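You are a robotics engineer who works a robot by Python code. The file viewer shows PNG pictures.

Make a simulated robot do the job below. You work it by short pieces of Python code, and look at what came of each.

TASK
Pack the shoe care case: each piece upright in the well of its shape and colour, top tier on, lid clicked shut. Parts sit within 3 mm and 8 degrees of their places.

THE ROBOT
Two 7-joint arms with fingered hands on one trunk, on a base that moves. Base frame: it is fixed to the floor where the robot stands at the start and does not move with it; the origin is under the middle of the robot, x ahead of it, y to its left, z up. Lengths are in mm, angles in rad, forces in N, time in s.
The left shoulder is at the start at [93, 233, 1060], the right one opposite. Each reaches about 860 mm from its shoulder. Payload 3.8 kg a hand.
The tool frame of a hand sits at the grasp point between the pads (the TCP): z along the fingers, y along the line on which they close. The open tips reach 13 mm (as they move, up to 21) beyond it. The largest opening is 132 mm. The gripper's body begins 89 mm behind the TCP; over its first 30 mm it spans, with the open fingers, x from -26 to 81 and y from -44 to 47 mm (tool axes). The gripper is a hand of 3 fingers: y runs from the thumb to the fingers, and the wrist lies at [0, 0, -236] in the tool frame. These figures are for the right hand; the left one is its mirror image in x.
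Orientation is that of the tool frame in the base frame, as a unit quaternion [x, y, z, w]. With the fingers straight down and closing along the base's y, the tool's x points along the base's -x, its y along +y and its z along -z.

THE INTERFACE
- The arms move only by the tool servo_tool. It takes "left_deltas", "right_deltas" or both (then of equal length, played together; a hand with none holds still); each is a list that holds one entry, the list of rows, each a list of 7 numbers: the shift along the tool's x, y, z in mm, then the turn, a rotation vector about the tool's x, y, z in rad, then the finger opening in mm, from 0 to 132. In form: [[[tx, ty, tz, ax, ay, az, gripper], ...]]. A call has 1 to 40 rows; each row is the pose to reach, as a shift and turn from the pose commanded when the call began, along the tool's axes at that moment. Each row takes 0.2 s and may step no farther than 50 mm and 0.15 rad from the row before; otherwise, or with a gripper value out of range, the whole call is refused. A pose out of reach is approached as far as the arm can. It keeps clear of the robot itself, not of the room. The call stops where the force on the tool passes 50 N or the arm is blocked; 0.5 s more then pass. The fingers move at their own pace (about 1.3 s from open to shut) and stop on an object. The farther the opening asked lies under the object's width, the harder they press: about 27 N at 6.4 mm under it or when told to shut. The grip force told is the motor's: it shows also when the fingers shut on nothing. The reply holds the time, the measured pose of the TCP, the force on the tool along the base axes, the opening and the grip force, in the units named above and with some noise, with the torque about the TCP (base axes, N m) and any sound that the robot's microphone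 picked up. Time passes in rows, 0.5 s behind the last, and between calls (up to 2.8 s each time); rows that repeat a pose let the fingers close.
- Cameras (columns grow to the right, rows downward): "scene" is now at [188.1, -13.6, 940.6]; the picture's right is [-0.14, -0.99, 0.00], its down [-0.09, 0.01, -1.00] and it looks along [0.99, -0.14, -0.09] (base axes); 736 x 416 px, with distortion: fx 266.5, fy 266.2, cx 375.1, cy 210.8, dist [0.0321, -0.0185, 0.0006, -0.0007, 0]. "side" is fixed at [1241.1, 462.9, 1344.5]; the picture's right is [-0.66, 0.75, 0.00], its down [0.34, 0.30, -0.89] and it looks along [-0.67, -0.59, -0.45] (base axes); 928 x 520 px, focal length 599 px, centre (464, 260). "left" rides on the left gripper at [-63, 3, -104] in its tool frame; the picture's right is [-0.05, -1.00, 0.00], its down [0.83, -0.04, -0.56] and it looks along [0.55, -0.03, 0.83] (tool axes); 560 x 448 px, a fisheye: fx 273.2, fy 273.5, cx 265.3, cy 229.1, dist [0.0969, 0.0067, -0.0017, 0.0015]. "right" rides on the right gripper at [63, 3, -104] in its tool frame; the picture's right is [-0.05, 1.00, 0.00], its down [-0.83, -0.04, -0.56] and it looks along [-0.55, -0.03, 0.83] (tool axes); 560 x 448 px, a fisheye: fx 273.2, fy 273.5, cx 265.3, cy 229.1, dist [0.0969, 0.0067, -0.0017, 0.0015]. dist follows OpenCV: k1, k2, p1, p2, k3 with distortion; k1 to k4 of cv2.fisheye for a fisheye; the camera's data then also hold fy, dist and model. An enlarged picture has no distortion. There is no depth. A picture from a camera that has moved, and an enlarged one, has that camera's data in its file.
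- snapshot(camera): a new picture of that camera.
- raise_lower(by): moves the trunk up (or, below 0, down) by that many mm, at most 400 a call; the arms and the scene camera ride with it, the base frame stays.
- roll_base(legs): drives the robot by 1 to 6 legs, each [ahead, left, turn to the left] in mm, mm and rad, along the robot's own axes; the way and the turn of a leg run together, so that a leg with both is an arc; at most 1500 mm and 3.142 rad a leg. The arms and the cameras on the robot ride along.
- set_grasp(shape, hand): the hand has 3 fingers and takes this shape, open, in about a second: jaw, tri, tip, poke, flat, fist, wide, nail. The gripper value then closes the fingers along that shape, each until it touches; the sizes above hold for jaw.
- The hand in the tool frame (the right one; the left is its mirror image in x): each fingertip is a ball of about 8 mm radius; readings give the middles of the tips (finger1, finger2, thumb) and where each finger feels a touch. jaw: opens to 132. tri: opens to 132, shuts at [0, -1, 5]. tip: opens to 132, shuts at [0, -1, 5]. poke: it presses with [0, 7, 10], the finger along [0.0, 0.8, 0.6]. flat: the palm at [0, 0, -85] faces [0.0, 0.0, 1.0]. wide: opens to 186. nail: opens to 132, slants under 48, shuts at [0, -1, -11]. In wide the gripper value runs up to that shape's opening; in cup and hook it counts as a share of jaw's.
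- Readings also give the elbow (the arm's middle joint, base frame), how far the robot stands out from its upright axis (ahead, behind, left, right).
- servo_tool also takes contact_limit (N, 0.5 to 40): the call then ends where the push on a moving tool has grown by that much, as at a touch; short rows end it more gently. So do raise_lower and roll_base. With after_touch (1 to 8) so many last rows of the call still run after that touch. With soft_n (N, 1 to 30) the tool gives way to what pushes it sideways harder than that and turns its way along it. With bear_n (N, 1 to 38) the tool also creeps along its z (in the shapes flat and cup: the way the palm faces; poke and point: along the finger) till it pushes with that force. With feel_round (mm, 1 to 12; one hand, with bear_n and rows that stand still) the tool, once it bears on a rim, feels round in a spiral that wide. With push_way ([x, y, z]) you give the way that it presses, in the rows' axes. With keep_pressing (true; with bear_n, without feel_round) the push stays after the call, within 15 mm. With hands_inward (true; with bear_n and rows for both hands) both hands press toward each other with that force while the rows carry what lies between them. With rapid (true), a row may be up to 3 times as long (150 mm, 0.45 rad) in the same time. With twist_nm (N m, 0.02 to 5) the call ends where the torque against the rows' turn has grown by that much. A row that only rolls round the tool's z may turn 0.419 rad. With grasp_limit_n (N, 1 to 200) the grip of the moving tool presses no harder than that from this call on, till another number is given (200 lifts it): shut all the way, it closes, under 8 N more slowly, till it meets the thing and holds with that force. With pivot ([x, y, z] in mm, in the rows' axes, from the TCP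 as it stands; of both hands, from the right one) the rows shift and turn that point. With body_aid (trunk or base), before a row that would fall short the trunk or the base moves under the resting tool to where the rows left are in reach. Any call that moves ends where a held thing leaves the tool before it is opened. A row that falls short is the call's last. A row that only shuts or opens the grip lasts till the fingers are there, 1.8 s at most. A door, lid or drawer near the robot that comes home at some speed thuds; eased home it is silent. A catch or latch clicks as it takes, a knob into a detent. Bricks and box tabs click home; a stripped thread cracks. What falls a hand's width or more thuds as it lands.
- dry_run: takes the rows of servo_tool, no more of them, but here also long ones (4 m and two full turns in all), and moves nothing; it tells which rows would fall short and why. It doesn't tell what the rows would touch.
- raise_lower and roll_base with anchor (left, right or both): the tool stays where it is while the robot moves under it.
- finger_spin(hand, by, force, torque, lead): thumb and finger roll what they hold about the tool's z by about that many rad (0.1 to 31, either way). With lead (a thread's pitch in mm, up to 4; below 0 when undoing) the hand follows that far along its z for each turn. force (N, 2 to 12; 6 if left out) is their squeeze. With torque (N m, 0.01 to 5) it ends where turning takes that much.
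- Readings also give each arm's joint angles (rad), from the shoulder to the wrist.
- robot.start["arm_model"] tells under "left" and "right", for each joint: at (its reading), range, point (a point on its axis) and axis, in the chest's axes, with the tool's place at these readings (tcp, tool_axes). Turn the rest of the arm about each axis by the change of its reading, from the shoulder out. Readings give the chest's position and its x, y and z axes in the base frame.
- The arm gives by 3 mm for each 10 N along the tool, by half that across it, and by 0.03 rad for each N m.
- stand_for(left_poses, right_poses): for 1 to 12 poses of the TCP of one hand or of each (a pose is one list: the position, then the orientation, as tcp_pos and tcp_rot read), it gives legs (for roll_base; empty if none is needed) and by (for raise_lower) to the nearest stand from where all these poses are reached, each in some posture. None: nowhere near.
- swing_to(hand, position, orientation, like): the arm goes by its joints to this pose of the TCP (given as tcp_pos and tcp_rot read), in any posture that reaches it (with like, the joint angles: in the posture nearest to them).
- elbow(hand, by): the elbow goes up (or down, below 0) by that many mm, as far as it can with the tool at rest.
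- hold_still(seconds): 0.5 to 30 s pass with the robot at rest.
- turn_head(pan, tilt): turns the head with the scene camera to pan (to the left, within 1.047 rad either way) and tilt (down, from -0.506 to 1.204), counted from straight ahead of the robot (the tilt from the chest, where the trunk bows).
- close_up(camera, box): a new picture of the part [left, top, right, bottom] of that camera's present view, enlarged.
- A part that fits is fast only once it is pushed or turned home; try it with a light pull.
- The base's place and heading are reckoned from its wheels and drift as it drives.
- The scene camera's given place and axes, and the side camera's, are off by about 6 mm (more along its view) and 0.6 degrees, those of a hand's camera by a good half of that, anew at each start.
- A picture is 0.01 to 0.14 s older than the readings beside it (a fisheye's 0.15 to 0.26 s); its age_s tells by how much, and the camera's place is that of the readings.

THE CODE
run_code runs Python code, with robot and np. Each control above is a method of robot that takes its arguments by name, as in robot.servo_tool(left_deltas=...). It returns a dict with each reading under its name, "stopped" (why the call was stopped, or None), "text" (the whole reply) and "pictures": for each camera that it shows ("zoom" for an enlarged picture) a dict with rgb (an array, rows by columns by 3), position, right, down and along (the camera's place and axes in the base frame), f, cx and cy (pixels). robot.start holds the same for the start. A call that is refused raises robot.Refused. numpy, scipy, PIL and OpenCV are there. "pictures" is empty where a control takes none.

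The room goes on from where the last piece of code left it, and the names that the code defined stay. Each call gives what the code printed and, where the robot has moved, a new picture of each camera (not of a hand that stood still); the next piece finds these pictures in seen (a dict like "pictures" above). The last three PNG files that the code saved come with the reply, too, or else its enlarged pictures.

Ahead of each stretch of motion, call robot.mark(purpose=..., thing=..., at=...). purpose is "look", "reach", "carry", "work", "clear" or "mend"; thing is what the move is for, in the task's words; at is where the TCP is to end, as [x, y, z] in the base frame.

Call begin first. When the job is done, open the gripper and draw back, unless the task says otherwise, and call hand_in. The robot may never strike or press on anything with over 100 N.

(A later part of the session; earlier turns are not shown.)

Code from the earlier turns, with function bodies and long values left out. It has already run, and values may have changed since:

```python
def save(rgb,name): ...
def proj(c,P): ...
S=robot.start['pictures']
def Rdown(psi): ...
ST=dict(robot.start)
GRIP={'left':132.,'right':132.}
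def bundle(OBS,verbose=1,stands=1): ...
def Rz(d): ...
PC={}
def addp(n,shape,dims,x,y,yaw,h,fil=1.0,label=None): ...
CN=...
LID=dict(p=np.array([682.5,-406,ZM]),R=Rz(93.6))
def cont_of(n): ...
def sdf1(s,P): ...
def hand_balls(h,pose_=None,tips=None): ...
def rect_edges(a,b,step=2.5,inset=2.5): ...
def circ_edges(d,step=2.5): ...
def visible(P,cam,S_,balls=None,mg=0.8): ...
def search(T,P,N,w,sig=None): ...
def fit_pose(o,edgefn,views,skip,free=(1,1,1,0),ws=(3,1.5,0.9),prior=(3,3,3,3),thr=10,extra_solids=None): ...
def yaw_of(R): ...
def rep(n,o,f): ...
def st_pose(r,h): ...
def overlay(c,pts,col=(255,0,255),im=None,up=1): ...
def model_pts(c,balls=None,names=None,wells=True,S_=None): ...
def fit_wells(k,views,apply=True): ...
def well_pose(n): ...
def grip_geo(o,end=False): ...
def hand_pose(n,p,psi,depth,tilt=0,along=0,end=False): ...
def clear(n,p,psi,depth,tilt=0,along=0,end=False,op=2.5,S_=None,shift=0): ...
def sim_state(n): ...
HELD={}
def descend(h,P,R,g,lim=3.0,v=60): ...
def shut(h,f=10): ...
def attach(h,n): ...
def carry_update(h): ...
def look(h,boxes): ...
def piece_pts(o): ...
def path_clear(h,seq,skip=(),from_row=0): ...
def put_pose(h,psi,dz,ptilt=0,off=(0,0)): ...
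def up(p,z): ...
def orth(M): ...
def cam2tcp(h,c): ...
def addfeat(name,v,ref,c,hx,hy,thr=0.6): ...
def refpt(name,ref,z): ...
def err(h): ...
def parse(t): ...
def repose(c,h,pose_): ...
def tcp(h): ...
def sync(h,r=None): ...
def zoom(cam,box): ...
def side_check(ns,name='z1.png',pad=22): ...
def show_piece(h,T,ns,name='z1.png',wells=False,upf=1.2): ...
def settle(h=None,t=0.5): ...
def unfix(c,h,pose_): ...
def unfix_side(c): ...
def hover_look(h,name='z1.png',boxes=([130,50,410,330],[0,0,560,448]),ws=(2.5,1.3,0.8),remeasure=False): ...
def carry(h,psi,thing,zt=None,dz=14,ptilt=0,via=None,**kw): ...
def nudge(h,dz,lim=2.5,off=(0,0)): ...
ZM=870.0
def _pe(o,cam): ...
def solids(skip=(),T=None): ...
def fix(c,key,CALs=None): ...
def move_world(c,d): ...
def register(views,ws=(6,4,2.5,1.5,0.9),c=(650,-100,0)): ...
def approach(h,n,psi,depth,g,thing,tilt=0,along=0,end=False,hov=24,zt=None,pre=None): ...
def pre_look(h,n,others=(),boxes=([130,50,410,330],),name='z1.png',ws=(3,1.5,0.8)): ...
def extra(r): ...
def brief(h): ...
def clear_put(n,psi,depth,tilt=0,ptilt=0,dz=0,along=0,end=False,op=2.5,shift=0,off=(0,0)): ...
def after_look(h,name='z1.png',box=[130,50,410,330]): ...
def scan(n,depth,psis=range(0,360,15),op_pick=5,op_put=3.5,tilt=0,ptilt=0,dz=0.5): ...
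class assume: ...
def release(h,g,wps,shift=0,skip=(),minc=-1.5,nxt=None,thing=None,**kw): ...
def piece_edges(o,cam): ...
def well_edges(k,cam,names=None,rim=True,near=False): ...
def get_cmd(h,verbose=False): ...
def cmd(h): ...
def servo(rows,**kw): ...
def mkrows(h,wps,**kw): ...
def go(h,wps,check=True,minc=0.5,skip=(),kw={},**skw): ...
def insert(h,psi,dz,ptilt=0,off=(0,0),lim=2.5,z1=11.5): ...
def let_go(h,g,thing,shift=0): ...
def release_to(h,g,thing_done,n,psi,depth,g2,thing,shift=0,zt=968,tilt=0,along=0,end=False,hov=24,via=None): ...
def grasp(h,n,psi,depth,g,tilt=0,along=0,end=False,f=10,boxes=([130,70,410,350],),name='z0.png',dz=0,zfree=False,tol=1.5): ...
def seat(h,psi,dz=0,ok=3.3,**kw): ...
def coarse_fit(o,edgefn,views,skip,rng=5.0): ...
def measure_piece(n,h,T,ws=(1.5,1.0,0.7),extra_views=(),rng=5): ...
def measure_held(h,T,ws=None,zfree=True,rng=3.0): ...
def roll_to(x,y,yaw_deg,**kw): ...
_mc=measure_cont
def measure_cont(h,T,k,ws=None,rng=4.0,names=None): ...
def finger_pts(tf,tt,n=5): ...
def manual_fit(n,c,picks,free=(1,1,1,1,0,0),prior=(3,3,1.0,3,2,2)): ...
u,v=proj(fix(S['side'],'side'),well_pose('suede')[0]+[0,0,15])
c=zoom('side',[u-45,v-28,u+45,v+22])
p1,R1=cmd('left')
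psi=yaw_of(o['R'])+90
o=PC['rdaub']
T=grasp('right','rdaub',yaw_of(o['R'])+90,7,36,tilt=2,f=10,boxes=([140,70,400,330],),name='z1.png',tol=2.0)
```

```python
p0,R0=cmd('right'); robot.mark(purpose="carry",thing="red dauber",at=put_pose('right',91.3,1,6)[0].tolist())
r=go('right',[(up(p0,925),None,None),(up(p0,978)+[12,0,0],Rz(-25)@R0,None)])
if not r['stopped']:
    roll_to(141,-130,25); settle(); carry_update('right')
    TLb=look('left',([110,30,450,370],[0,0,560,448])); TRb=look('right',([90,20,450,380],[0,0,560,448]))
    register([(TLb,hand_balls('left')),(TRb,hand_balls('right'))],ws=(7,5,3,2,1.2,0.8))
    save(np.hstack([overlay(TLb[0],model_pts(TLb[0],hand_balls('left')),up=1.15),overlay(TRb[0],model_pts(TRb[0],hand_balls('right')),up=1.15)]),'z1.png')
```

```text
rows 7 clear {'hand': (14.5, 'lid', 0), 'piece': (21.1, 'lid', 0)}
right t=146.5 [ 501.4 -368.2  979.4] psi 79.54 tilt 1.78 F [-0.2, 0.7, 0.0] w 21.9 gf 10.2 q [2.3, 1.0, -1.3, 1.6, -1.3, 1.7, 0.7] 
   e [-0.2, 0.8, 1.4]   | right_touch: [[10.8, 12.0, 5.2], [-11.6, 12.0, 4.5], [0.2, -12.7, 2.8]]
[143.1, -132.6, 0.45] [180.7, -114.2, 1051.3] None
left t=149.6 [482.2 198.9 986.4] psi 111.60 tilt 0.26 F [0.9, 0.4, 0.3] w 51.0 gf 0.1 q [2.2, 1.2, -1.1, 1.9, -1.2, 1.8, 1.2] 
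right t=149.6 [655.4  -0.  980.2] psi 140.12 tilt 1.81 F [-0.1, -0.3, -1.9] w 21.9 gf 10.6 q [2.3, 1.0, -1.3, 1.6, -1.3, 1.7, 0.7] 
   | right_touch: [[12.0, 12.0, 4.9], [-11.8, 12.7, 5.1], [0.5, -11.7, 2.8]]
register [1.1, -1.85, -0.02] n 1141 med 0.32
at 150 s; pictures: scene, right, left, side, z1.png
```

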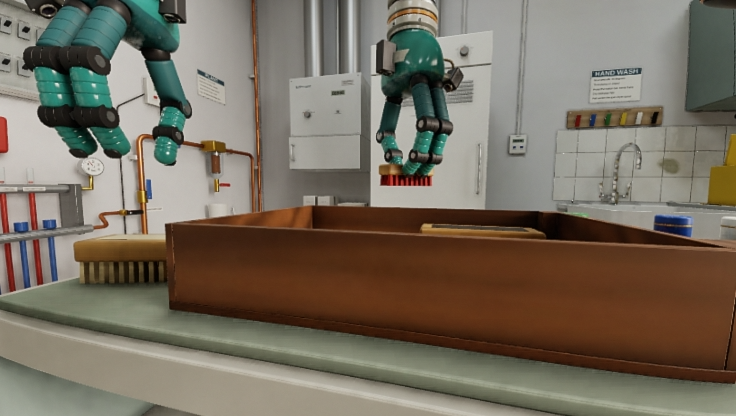

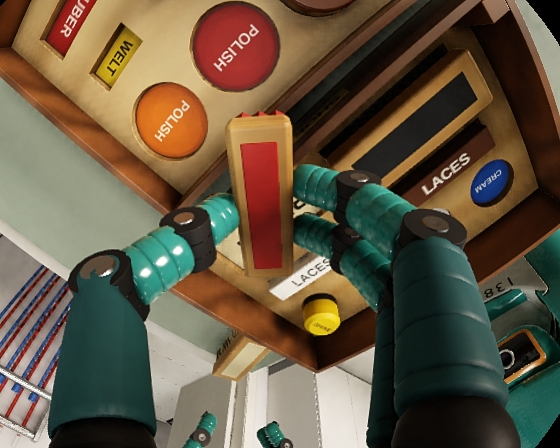

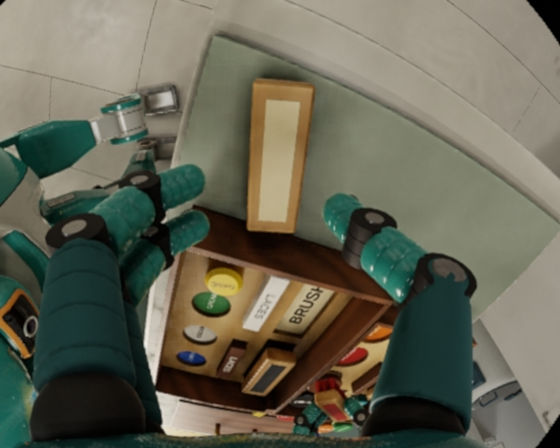

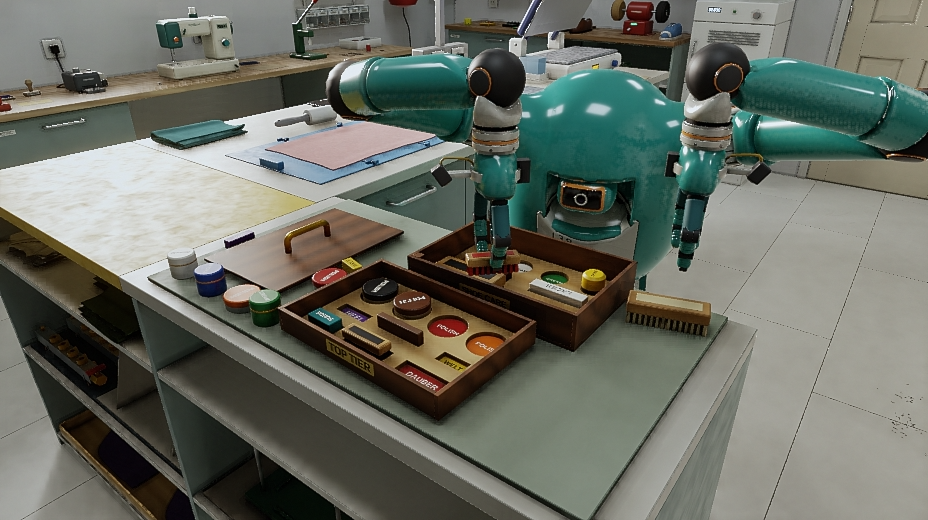

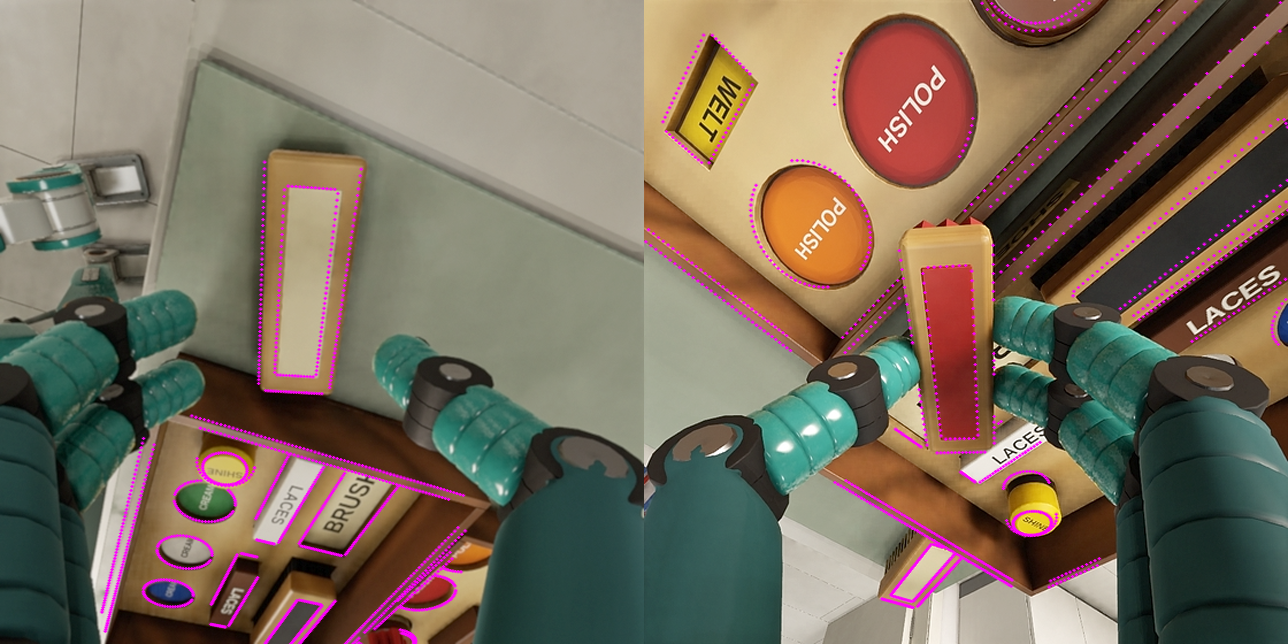

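```python
_mc('right',TRb,'tier',rng=5); 
T1=look('right',([160,90,370,300],)); measure_held('right',T1,rng=3); show_piece('right',T1,['rdaub'],'z0.png',upf=0.9)
P,R=put_pose('right',91.3,16,6); r=go('right',[(up(P,950),R,None),(P,None,None)])
if not r['stopped']: T=hover_look('right',boxes=([110,40,430,360],[0,0,560,448]))
```

```text
score 0.53 tier    [771.5 -63.4 871.2] yaw 0.97 d [0.1, -0.01, -0.01, -0.27] n 106 med 0.13 bias 0.01 sd [0.21, 0.1, 0.08, 0.3]
rdaub   [657.   -1.6 957.2] yaw 50.82 d [-0.05, 0.08, -0.03, -0.26] n 104 med 0.22 bias 0.03 sd [0.17, 0.17, 0.19, 0.33]
  score 0.58 in tool [2.17, 1.32, 22.69] rel yaw 89.30
rows 10 clear {'hand': (5.8, 'tierwall', 9), 'piece': (20.6, 'tierwall', 8)}
right t=152.6 [828.9  25.1 917. ] psi 90.65 tilt 8.28 F [-0.1, 0.0, -0.7] w 22.0 gf 9.5 q [2.2, 0.8, -1.4, 0.9, -1.5, 1.6, 1.1] 
   e [0.8, -0.8, 1.1]   | right_touch: [[10.9, 11.3, 5.1], [-12.0, 11.4, 4.7], [0.0, -11.9, 3.6]]
right t=153.1 [829.   25.  916.8] psi 90.65 tilt 8.28 F [-0.1, 0.2, -0.3] w 22.0 gf 9.8 q [2.2, 0.8, -1.4, 0.9, -1.5, 1.6, 1.1] 
score 0.58 tier    [772.  -64.2 871.4] yaw 1.13 d [0.1, 0.19, 0.15, -0.06] n 90 med 0.10 bias -0.01 sd [0.14, 0.1, 0.08, 0.27]
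   own well d [-1.14, -0.07] n 27 med 0.10
  piece - well [1.91, -0.29, 16.72] yaw 0.23
at 153 s; pictures: scene, right, side, z0.png, z1.png
```

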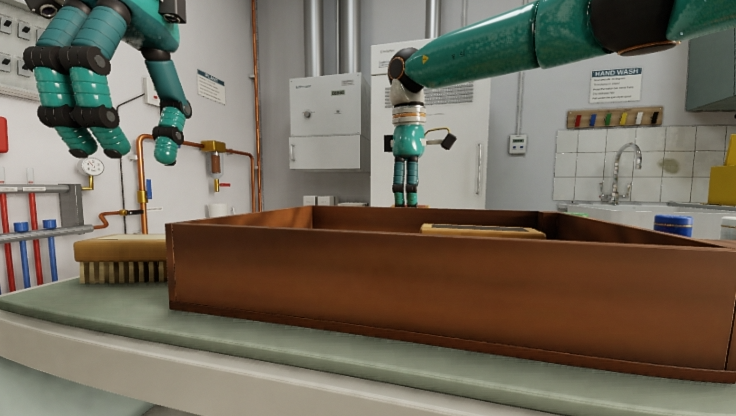

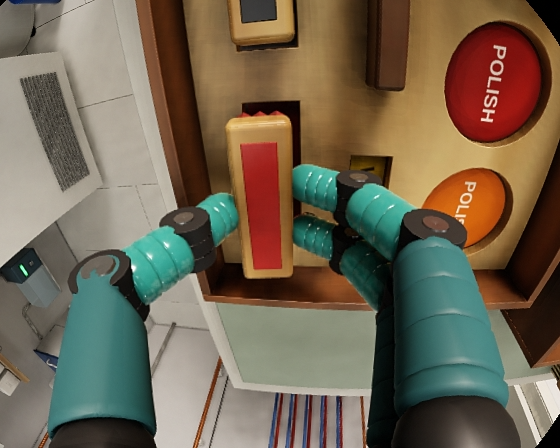

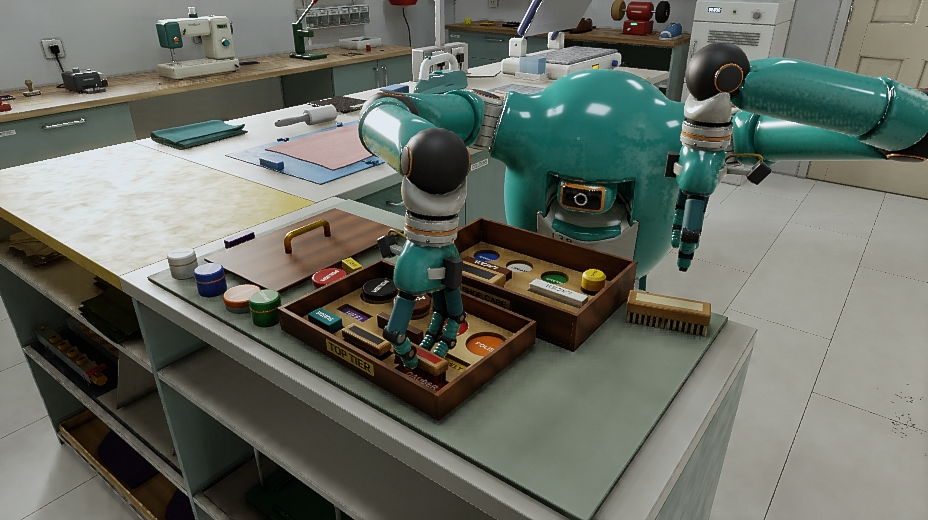

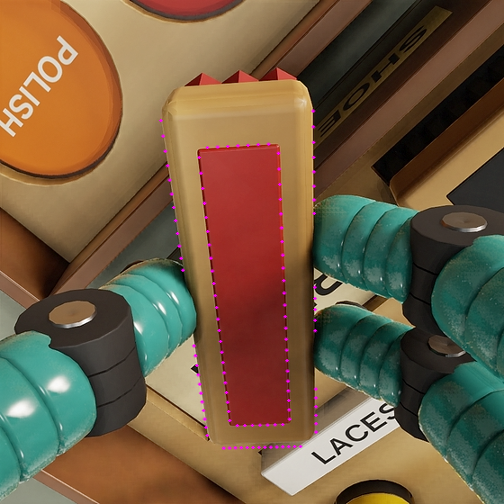

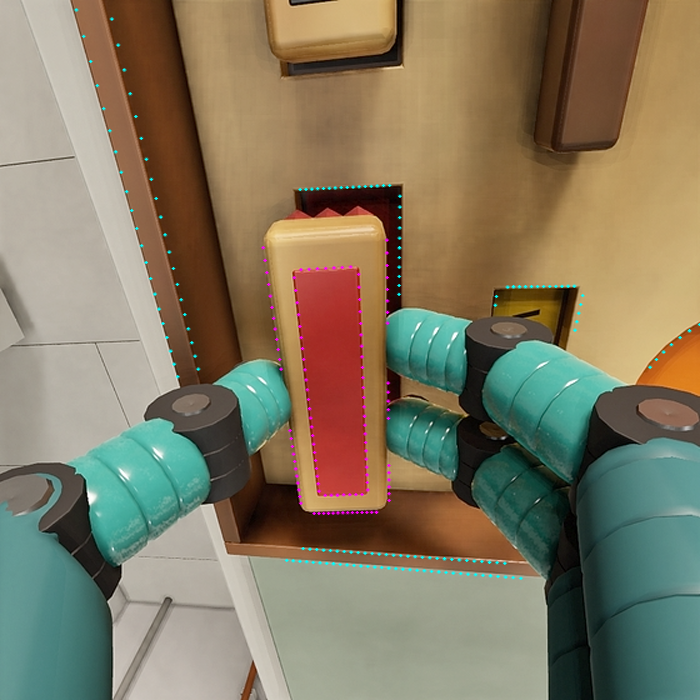

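```python
r=insert('right',90.8,1.0,ptilt=6,off=(-0.7,0)); settle('right'); T=look('right',([150,70,390,310],)); show_piece('right',T,['rdaub'],wells=True,upf=1.0); err('right')
u,v=proj(fix(S['side'],'side'),well_pose('rdaub')[0]+[0,0,15]); c=zoom('side',[u-55,v-32,u+55,v+30]); save((255*(np.asarray(c['rgb'])[:,120:-120]/255.)**0.7),'z2.png')
```

```text
piece - well [1.91, -0.29, 16.72] yaw 0.23
right t=154.6 [827.1  25.6 901.5] psi 90.65 tilt 8.28 F [0.3, 0.1, 0.4] w 21.9 gf 10.5 q [2.2, 0.8, -1.4, 1.0, -1.5, 1.6, 1.1] 
   e [0.6, 0.5, 0.4]   | right_touch: [[11.1, 12.3, 4.4], [-11.6, 11.6, 5.1], [1.2, -12.2, 3.3]]
  piece - well [0.02, 0.35, 1.42] yaw 0.23
right t=155.1 [827.2  25.6 901.6] psi 90.65 tilt 8.19 F [-0.6, 0.9, 0.5] w 21.9 gf 10.4 q [2.2, 0.8, -1.4, 1.0, -1.5, 1.6, 1.1] 
  piece - well [0.09, 0.38, 1.51] yaw 0.23
at 155 s; pictures: scene, right, side, z1.png, z2.png
```

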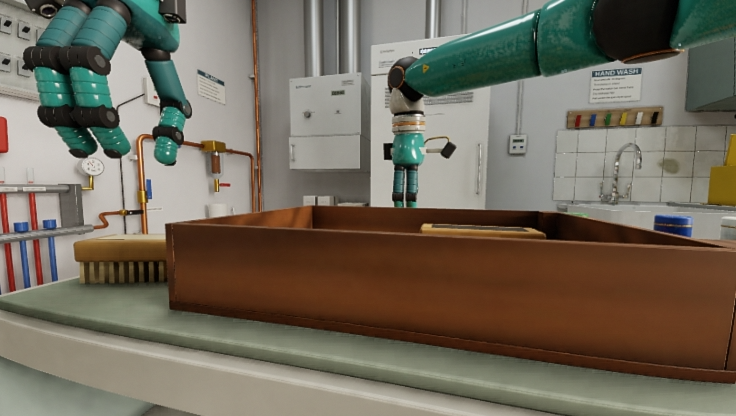

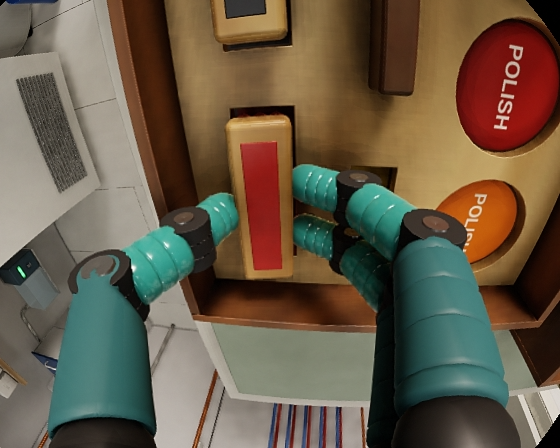

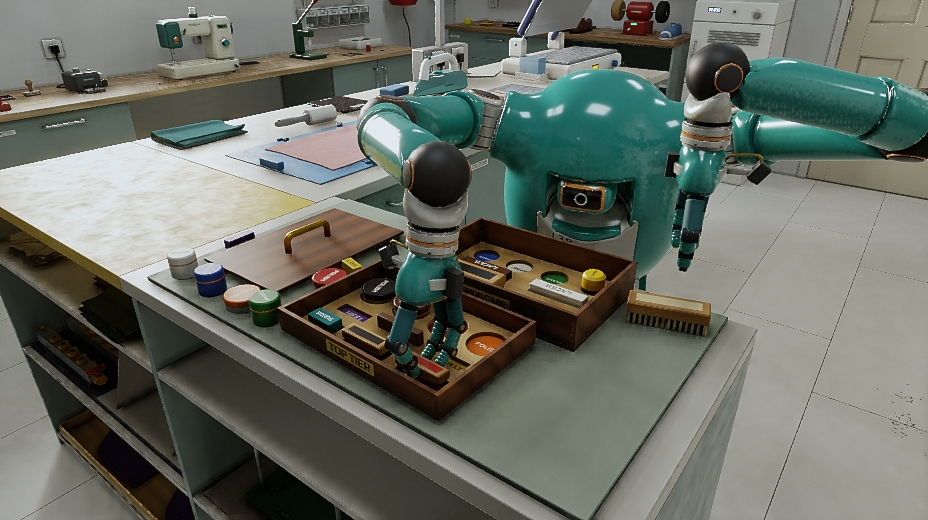

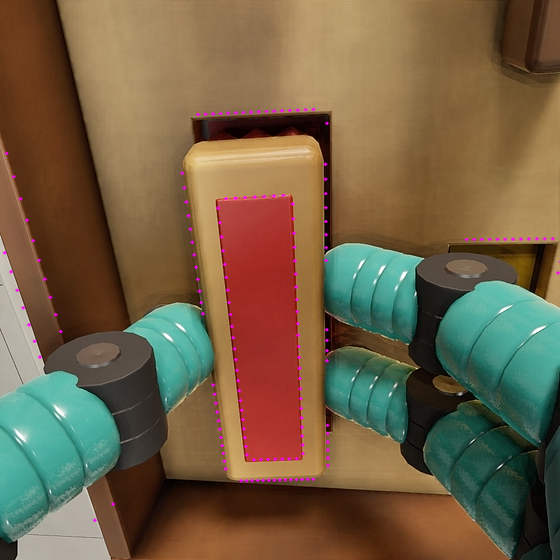

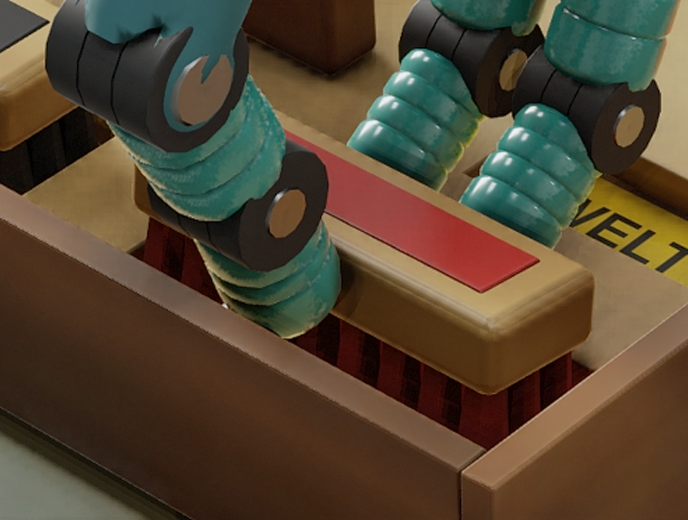

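```python
for n in('suede','bdaub','rdaub'): CN['tier']['wells'][n][0]=58.0
CN['tier']['p']=np.array([772.0,-64.0,ZM])
for n in CN['tier']['wells']:
    if PC[n].get('placed'): PC[n]['p'],PC[n]['R']=well_pose(n)
o=PC['welt']; psi=yaw_of(o['R'])+90
with assume('rdaub'):
    for tl in(0,3):
        for al in(0,4,7): print('welt',tl,al,clear('welt',o['p'],psi,4.5,tl,al,op=4),clear_put('welt',91.1,4.5,tl,0,dz=2.5,along=al,op=3))
release_to('right',29,'red dauber','welt',psi,4.5,29,'yellow welt',shift=0.8,zt=950,along=4,hov=28)
T=pre_look('right','welt',['red'],boxes=([150,60,390,300],))
```

```text
welt 0 0 {'f': (18.4, 'lid'), 't': (1.9, 'red'), 'fZ': (5.2, 'mat'), 'tZ': (5.2, 'mat')} {'f': (28.2, 'tierwall'), 't': (2.5, 'rdaub'), 'fZ': (1.6, 'tierinsert'), 'tZ': (1.6, 'tierinsert')}
welt 0 4 {'f': (14.6, 'lid'), 't': (4.4, 'red'), 'fZ': (5.2, 'mat'), 'tZ': (5.2, 'mat')} {'f': (32.2, 'tierwall'), 't': (2.5, 'rdaub'), 'fZ': (1.6, 'tierinsert'), 'tZ': (1.6, 'tierinsert')}
welt 0 7 {'f': (11.8, 'lid'), 't': (6.5, 'red'), 'fZ': (5.2, 'mat'), 'tZ': (5.2, 'mat')} {'f': (31.0, 'handle'), 't': (2.5, 'rdaub'), 'fZ': (1.6, 'tierinsert'), 'tZ': (1.6, 'tierinsert')}
welt 3 0 {'f': (18.3, 'lid'), 't': (2.5, 'red'), 'fZ': (4.1, 'mat'), 'tZ': (6.3, 'mat')} {'f': (28.2, 'tierwall'), 't': (3.8, 'rdaub'), 'fZ': (0.6, 'tierinsert'), 'tZ': (2.6, 'tierinsert')}
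welt 3 4 {'f': (14.5, 'lid'), 't': (5.2, 'red'), 'fZ': (4.1, 'mat'), 'tZ': (6.3, 'mat')} {'f': (32.2, 'tierwall'), 't': (3.8, 'rdaub'), 'fZ': (0.6, 'tierinsert'), 'tZ': (2.6, 'tierinsert')}
welt 3 7 {'f': (11.6, 'lid'), 't': (7.4, 'red'), 'fZ': (4.1, 'mat'), 'tZ': (6.3, 'mat')} {'f': (31.0, 'handle'), 't': (3.8, 'rdaub'), 'fZ': (0.6, 'tierinsert'), 'tZ': (2.6, 'tierinsert')}
right t=156.3 [825.7  25.2 901.5] psi 90.57 tilt 8.19 F [-1.2, 0.3, 0.0] w 28.9 gf 0.1 q [2.2, 0.8, -1.4, 1.0, -1.5, 1.6, 1.1] 
   e [0.1, 0.1, 0.6]rows 13 clear {'hand': (3.4, 'tierwall', 0)}
right t=159.2 [ 684.9 -281.6  915.9] psi 77.98 tilt 0.23 F [0.2, -0.6, 0.3] w 29.6 gf 0.1 q [2.0, 1.8, -1.4, 2.1, -1.3, 1.6, 1.3] 
   e [-0.8, -0.7, 0.0]right t=159.7 [ 684.9 -281.6  916.1] psi 77.98 tilt 0.23 F [-1.0, 0.7, -0.3] w 29.6 gf 0.0 q [2.0, 1.8, -1.4, 2.1, -1.3, 1.6, 1.3] 
coarse [-0.2 -1. ] welt    [ 687.9 -279.3  870. ] yaw -11.61 d [0.04, -0.03, -0.37, 0.0] n 50 med 0.21 bias -0.21 sd [0.12, 0.14, 0.54]
at 160 s; pictures: scene, right, side, z1.png
```

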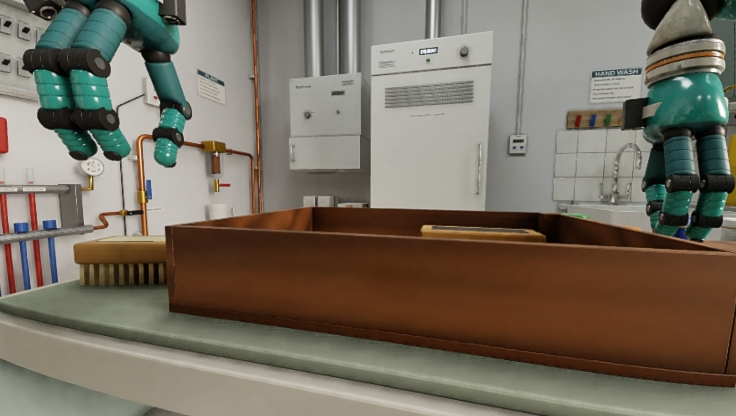

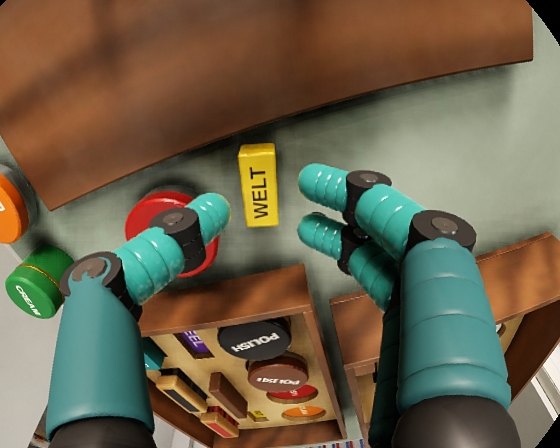

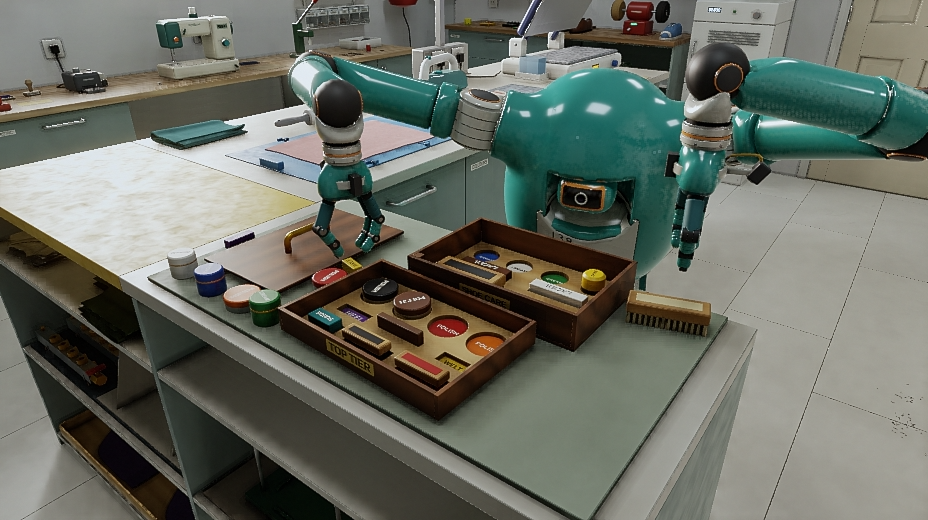

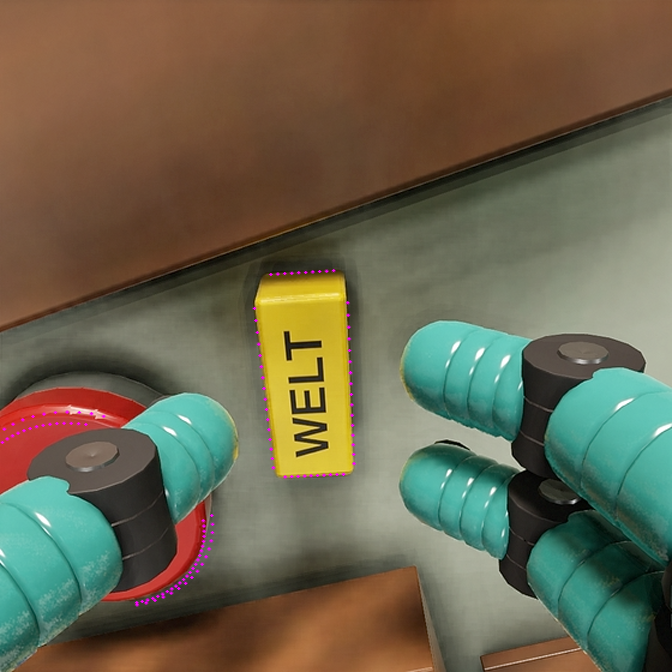

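```python
o=PC['welt']; o['dims']=[18,42]; o['fil']=1.3; measure_piece('welt','right',T); PC['red']['p'][:2]+=(0.5,-1.5)
T=grasp('right','welt',yaw_of(o['R'])+90,4.8,26,tilt=1.5,along=3,f=8,boxes=([185,110,345,270],))
tc=np.array(ST['right_touch'],float); tp=np.array(ST['right_fingertips']); print('touch-tip z',(tc[:,2]-tp[:,2]).round(1))
```

```text
coarse [0. 0.] welt    [ 687.9 -279.2  870. ] yaw -11.48 d [-0.01, -0.04, 0.02, 0.0] n 49 med 0.10 bias -0.06 sd [0.1, 0.16, 0.46]
target [ 686.8 -282.   888.1] {'f': (13.1, 'lid'), 't': (4.1, 'red'), 'fZ': (4.4, 'mat'), 'tZ': (5.4, 'mat')}
right t=161.3 [ 687.2 -280.5  887. ] psi 78.56 tilt 1.24 F [0.4, -0.1, -0.9] w 25.4 gf 0.0 q [2.0, 1.8, -1.4, 2.1, -1.3, 1.5, 1.3] 
   e [0.4, 1.5, -1.1]right t=162.6 [ 687.3 -280.5  887.2] psi 78.56 tilt 1.24 F [-0.3, -0.3, 0.7] w 15.0 gf 7.9 q [2.0, 1.8, -1.4, 2.1, -1.3, 1.5, 1.3] 
   e [0.5, 1.4, -0.8]   | right_touch: [[10.8, 8.8, 5.1], [-11.8, 8.8, 4.7], [0.0, -8.8, 4.4]]
   tips [[12.8, 15.1, 4.8], [-11.9, 15.5, 4.9], [0.3, -15.4, 4.1]]
welt    [ 688.4 -275.2  868.7] yaw -10.44 d [-0.03, -0.01, 0.38, 0.19] n 33 med 0.10 bias 0.07 sd [0.19, 0.26, 0.63, 0.41]
  score 0.82 in tool [-5.47, 0.35, 18.5] rel yaw 89.00
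   depth 4.1
touch-tip z [ 0.3 -0.2  0.3]
at 163 s; pictures: scene, right, side, z0.png
```

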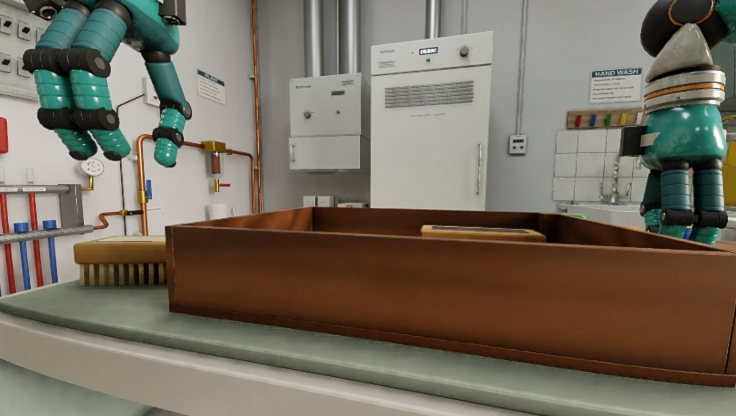

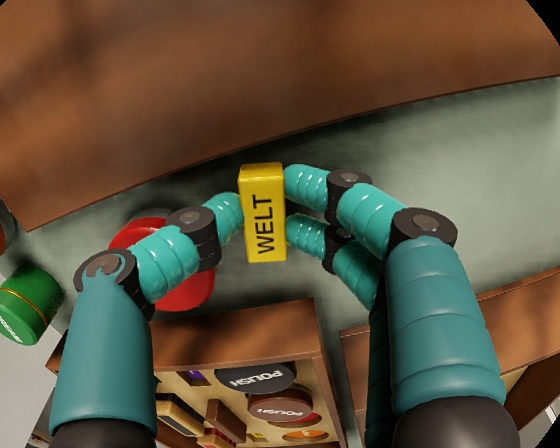

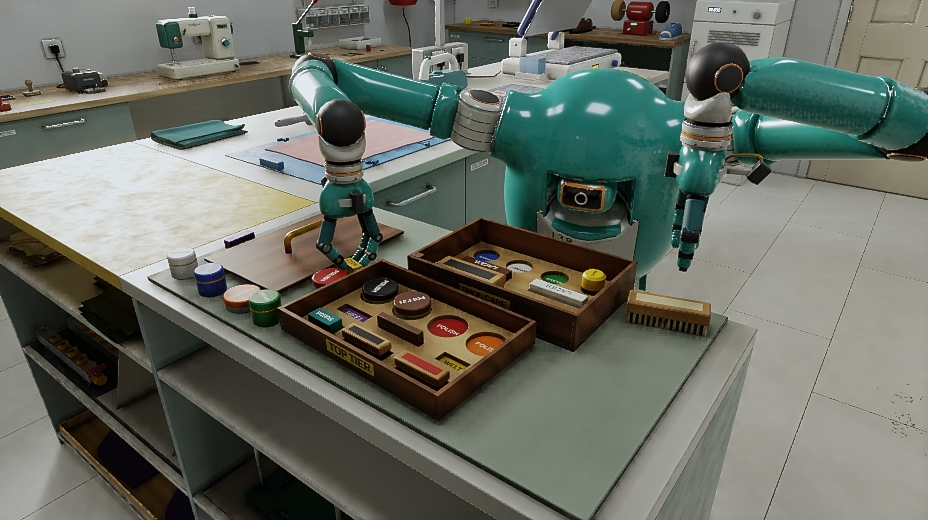

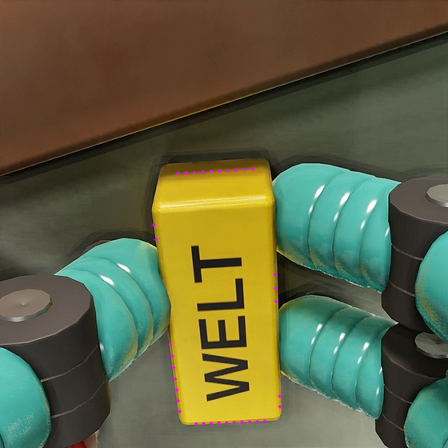

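```python
o['p'][2]=ZM; o['p'][:2]=(688.3,-277.5)
pk=[(231,204,('y',-1,'bot')),(312,199.5,('y',-1,'bot')),(191,269,('x',1,'top')),(222.5,512,('x',1,'top')),(344,269,('x',-1,'top')),(352.5,506,('x',-1,'top')),(250,530,('y',1,'top')),(331,526,('y',1,'top'))]
manual_fit('welt',T[0],pk,prior=(3,3,1.0,3,2,2)); attach('right','welt'); print(o['p'],HELD['right']['p'],yaw_of(o['R']))
r=carry('right',91.1,'yellow welt',zt=948)
if not r['stopped']: T=hover_look('right',boxes=([130,60,410,340],[0,0,560,448]))
```

```text
manual [-0.47, 0.83, 0.66, -0.12] res [0.01, -0.02, -0.02, 0.13, -0.0, 0.11, 0.06, -0.08]
[ 687.8 -276.7  870.7] [-3.9  0.6 16.5] -10.565941784212374
rows 13 clear {'hand': (6.0, 'red', 0), 'piece': (9.0, 'lid', 0)}
right t=165.6 [779.   29.  907.1] psi 90.00 tilt 1.38 F [-0.1, 0.8, 0.0] w 15.0 gf 7.8 q [2.2, 0.8, -1.4, 1.1, -1.4, 1.6, 1.2] 
   e [-1.4, 1.7, 0.6]   | right_touch: [[11.1, 8.5, 5.0], [-12.0, 8.5, 5.9], [-0.2, -9.1, 3.9]]
right t=166.1 [779.1  29.  906.9] psi 90.00 tilt 1.38 F [-0.1, -0.4, 0.9] w 15.0 gf 8.0 q [2.2, 0.8, -1.4, 1.1, -1.4, 1.6, 1.2] 
score 0.63 tier    [769.6 -63.1 871.5] yaw 1.15 d [0.21, 0.14, 0.02, -0.03] n 50 med 0.10 bias -0.01 sd [0.17, 0.19, 0.15, 0.47]
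   own well d [-0.0, 0.08] n 12 med 0.12
  piece - well [1.21, 0.65, 12.9] yaw -0.27
at 166 s; pictures: scene, right, side, z1.png
```

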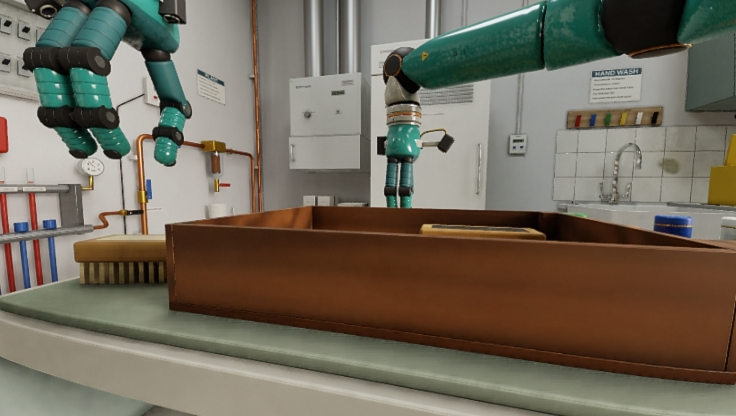

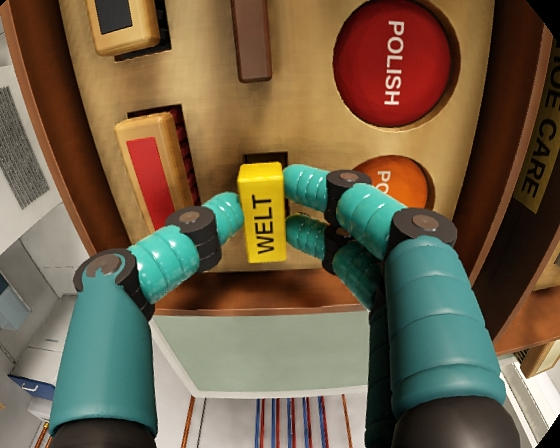

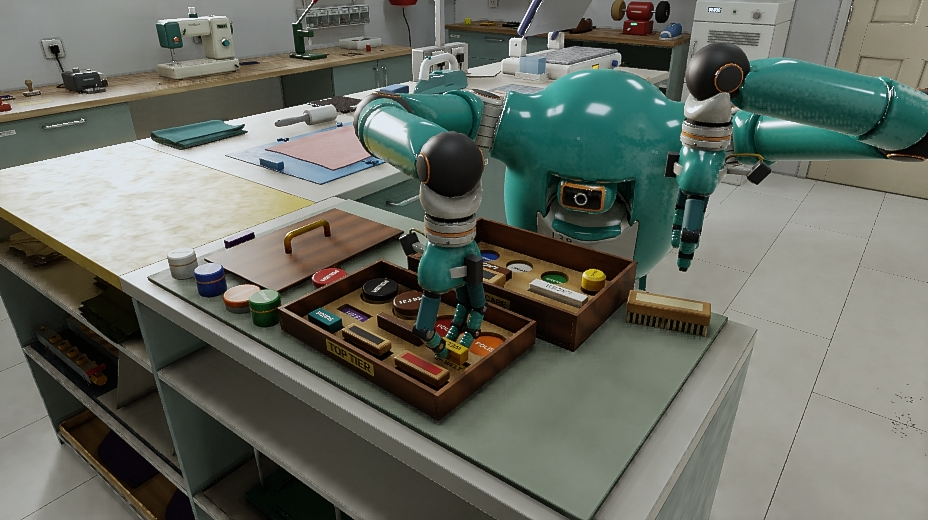

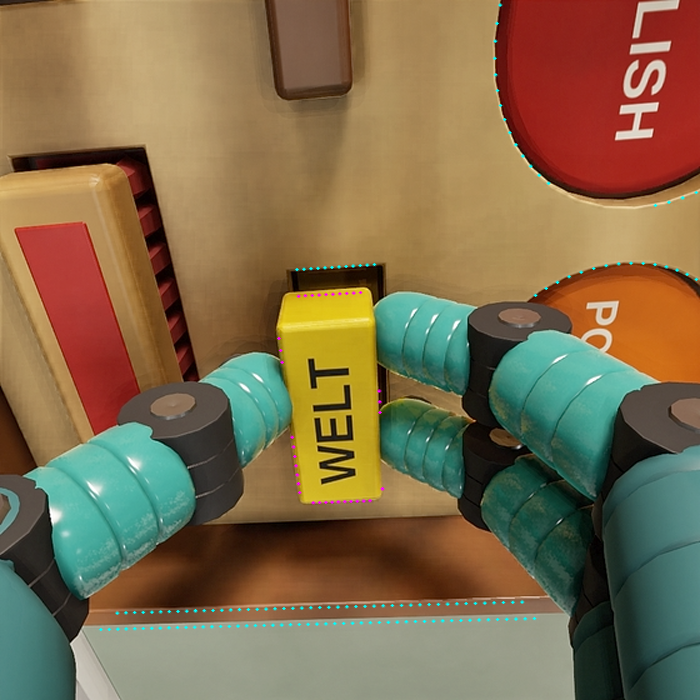

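```python
r=insert('right',90.3,2.0); settle('right'); T=look('right',([185,110,345,270],)); show_piece('right',T,['welt'],wells=True,upf=1.0); err('right')
u,v=proj(fix(S['side'],'side'),well_pose('welt')[0]+[0,0,10]); c=zoom('side',[u-45,v-28,u+45,v+22]); save((255*(np.asarray(c['rgb'])[:,160:-160]/255.)**0.7),'z2.png')
```

```text
piece - well [1.21, 0.65, 12.9] yaw -0.27
right t=167.9 [778.4  27.7 896.9] psi 90.00 tilt 1.38 F [0.4, -0.2, -0.4] w 15.0 gf 8.4 q [2.2, 0.8, -1.4, 1.1, -1.4, 1.6, 1.2] STOP: stopped in row 5 (right hand): the force on the tool changed by as much as was asked; the 
   | right_touch: [[10.5, 8.2, 7.5], [-12.6, 8.9, 4.9], [-0.2, -8.9, 3.6]]
  piece - well [0.48, -0.63, 2.9] yaw -0.27
right t=168.4 [778.3  27.9 896.9] psi 90.00 tilt 1.38 F [0.2, -0.2, 1.1] w 15.0 gf 7.9 q [2.2, 0.8, -1.4, 1.1, -1.4, 1.6, 1.2] 
  piece - well [0.39, -0.43, 2.9] yaw -0.27
at 168 s; pictures: scene, right, side, z1.png, z2.png
```

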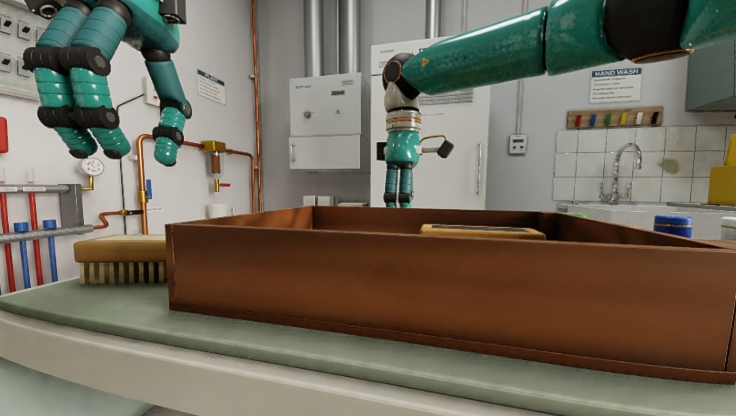

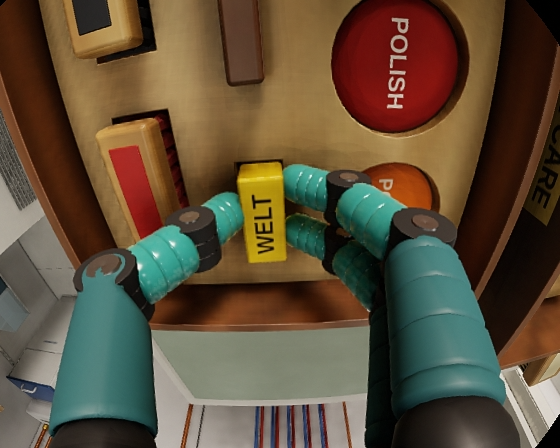

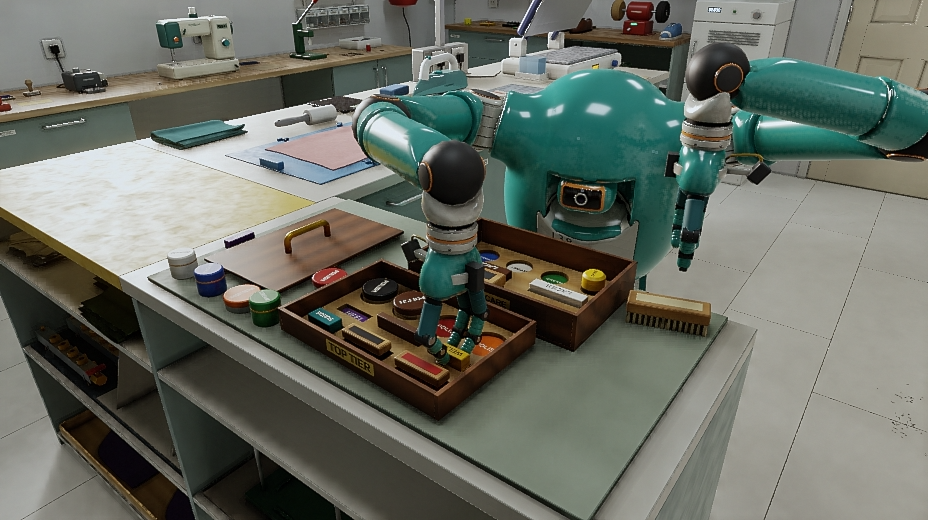

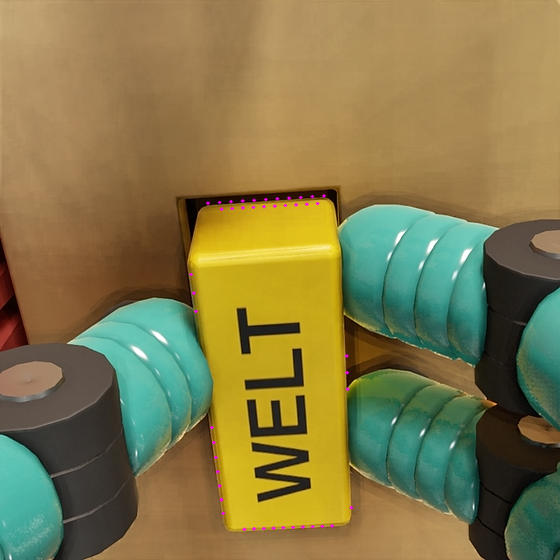

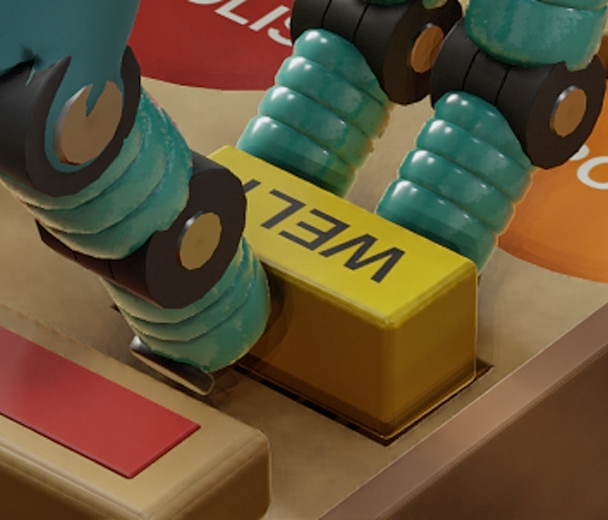

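```python
import inspect
print(HELD, GRIP)
for k,v in PC.items(): print(k, v)
print(CN); print(LID)
save(seen['side']['rgb'],'a.png')
```

```text
{'right': {'n': 'welt', 'p': array([-3.9,  0.6, 16.5]), 'R': array([[-0., -1.,  0.],
       [-1.,  0., -0.],
       [ 0., -0., -1.]])}} {'left': 52.0, 'right': 0.0}
blace {'shape': 'box', 'dims': [20, 92], 'p': array([559.3, -92. , 876.1]), 'R': array([[ 1. , -0.1,  0. ],
       [ 0.1,  1. ,  0. ],
       [ 0. ,  0. ,  1. ]]), 'h': 20.299999999999955, 'fil': 1.5, 'label': None, 'placed': True}
wlace {'shape': 'box', 'dims': [20, 92], 'p': array([551.3,  45.1, 876.1]), 'R': array([[ 1. , -0.1,  0. ],
       [ 0.1,  1. ,  0. ],
       [ 0. ,  0. ,  1. ]]), 'h': 20.299999999999955, 'fil': 1.5, 'label': None, 'placed': True}
cbrush {'shape': 'box', 'dims': [39, 114], 'p': array([493.2, 193.7, 870. ]), 'R': array([[ 0.9, -0.4,  0. ],
       [ 0.4,  0.9,  0. ],
       [ 0. ,  0. ,  1. ]]), 'h': 35.799999999999955, 'fil': 2.5, 'label': (22, 90.6)}
bbrush {'shape': 'box', 'dims': [39, 114], 'p': array([612.2, -82.9, 876.1]), 'R': array([[ 1. , -0.1,  0. ],
       [ 0.1,  1. ,  0. ],
       [ 0. ,  0. ,  1. ]]), 'h': 35.799999999999955, 'fil': 2.5, 'label': (22, 90.6), 'placed': True}
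bdaub {'shape': 'box', 'dims': [24, 74.3], 'p': array([827.9, -76.7, 877.5]), 'R': array([[ 1., -0.,  0.],
       [ 0.,  1.,  0.],
       [ 0.,  0.,  1.]]), 'h': 25.299999999999955, 'fil': 2, 'label': (12.7, 59), 'placed': True}
rdaub {'shape': 'box', 'dims': [24, 74.3], 'p': array([825.9,  24.3, 877.5]), 'R': array([[ 1., -0.,  0.],
       [ 0.,  1.,  0.],
       [ 0.,  0.,  1.]]), 'h': 25.299999999999955, 'fil': 2, 'label': (12.7, 59), 'placed': True}
suede {'shape': 'box', 'dims': [24, 48], 'p': array([ 829.6, -162.2,  877.5]), 'R': array([[ 1., -0.,  0.],
       [ 0.,  1.,  0.],
       [ 0.,  0.,  1.]]), 'h': 22.299999999999955, 'fil': 1.5, 'label': None, 'placed': True}
welt {'shape': 'box', 'dims': [18, 42], 'p': array([778.1,  31.8, 880.4]), 'R': array([[ 1., -0., -0.],
       [ 0.,  1., -0.],
       [ 0.,  0.,  1.]]), 'h': 17.899999999999956, 'fil': 1.3, 'label': None}
heel {'shape': 'box', 'dims': [18.3, 56], 'p': array([ 753.8, -521.9,  870. ]), 'R': array([[-0.1, -1. ,  0. ],
       [ 1. , -0.1,  0. ],
       [ 0. ,  0. ,  1. ]]), 'h': 18.299999999999955, 'fil': 1.0, 'label': None}
brpol {'shape': 'cyl', 'dims': [55.4, 55.4], 'p': array([720.5, -99.1, 877.5]), 'R': array([[ 1., -0.,  0.],
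       [ 0.,  1.,  0.],
       [ 0.,  0.,  1.]]), 'h': 21.999999999999954, 'fil': 1.8, 'label': None, 'topd': 52, 'nobot': True, 'placed': True}
blpol {'shape': 'cyl', 'dims': [55.4, 55.4], 'p': array([ 721.9, -169.1,  877.5]), 'R': array([[ 1., -0.,  0.],
       [ 0.,  1.,  0.],
       [ 0.,  0.,  1.]]), 'h': 21.999999999999954, 'fil': 1.8, 'label': None, 'topd': 52, 'nobot': True, 'placed': True}
red {'shape': 'cyl', 'dims': [55.4, 55.4], 'p': array([ 745.1, -263.9,  870. ]), 'R': array([[ 1.,  0.,  0.],
       [-0.,  1.,  0.],
       [ 0.,  0.,  1.]]), 'h': 21.999999999999954, 'fil': 1.8, 'label': None, 'topd': 52, 'nobot': True}
orange {'shape': 'cyl', 'dims': [55.4, 55.4], 'p': array([ 868.4, -318.9,  870. ]), 'R': array([[ 1.,  0.,  0.],
       [-0.,  1.,  0.],
       [ 0.,  0.,  1.]]), 'h': 21.999999999999954, 'fil': 1.8, 'label': None, 'topd': 52, 'nobot': True}
green {'shape': 'cyl', 'dims': [43, 43], 'p': array([ 869.2, -253. ,  870. ]), 'R': array([[ 1.,  0.,  0.],
       [-0.,  1.,  0.],
       [ 0.,  0.,  1.]]), 'h': 40.799999999999955, 'fil': 2.5, 'label': None}
blue {'shape': 'cyl', 'dims': [43, 43], 'p': array([ 876.9, -397.4,  870. ]), 'R': array([[ 1.,  0.,  0.],
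       [-0.,  1.,  0.],
       [ 0.,  0.,  1.]]), 'h': 40.799999999999955, 'fil': 2.5, 'label': None}
white {'shape': 'cyl', 'dims': [43, 43], 'p': array([ 877.3, -487.3,  870. ]), 'R': array([[ 1.,  0.,  0.],
       [-0.,  1.,  0.],
       [ 0.,  0.,  1.]]), 'h': 40.799999999999955, 'fil': 2.5, 'label': None}
shine {'shape': 'cyl', 'dims': [35.8, 35.8], 'p': array([496.6,  76.2, 876.1]), 'R': array([[ 1. , -0.1,  0. ],
       [ 0.1,  1. ,  0. ],
       [ 0. ,  0. ,  1. ]]), 'h': 35.59999999999995, 'fil': 5.5, 'label': None, 'topd': 27, 'placed': True}
{'case': {'p': array([554.2, -24.1, 870.1]), 'R': array([[ 1. , -0.1,  0. ],
       [ 0.1,  1. ,  0. ],
       [ 0. ,  0. ,  1. ]]), 'H': 58.09999999999995, 'wells': {'cbrush': [54.6, 69.3, 42.2, 117], 'bbrush': [np.float64(54.58844380119761), np.float64(-61.948246761769916), 42.2, 117], 'wlace': [1.1, 69.3, 22, 94.7], 'blace': [1.2, -68, 22, 94.7], 'shine': [np.float64(-51.807843271007116), np.float64(103.48629633790819), 38.2, 0], 'green': [np.float64(-51.927503666759506), np.float64(34.54580180351609), 46.2, 0], 'white': [np.float64(-51.950431589609295), np.float64(-33.76877852713139), 46.2, 0], 'blue': [np.float64(-51.943925581778686), np.float64(-101.83853878203615), 46.2, 0]}}, 'tier': {'p': array([769.6, -63. , 871.5]), 'R': array([[ 1., -0.,  0.],
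       [ 0.,  1.,  0.],
       [ 0.,  0.,  1.]]), 'H': 41.899999999999956, 'wells': {'blpol': [-49.8, -105.1, 59, 0], 'brpol': [-49.8, -35, 59, 0], 'red': [-49.9, 35, 59, 0], 'orange': [-50, 105, 59, 0], 'welt': [10, 95, 21.4, 45.2], 'heel': [10.1, -95.2, 21.3, 59.2], 'suede': [58.0, -100.3, 27, 51], 'bdaub': [58.0, -14.8, 27.2, 78.2], 'rdaub': [58.0, 86.2, 27.2, 78.2]}}}
{'p': array([ 683.6, -409.9,  870. ]), 'R': array([[-0.1, -1. ,  0. ],
       [ 1. , -0.1,  0. ],
       [ 0. ,  0. ,  1. ]])}
at 168 s; pictures: a.png
```

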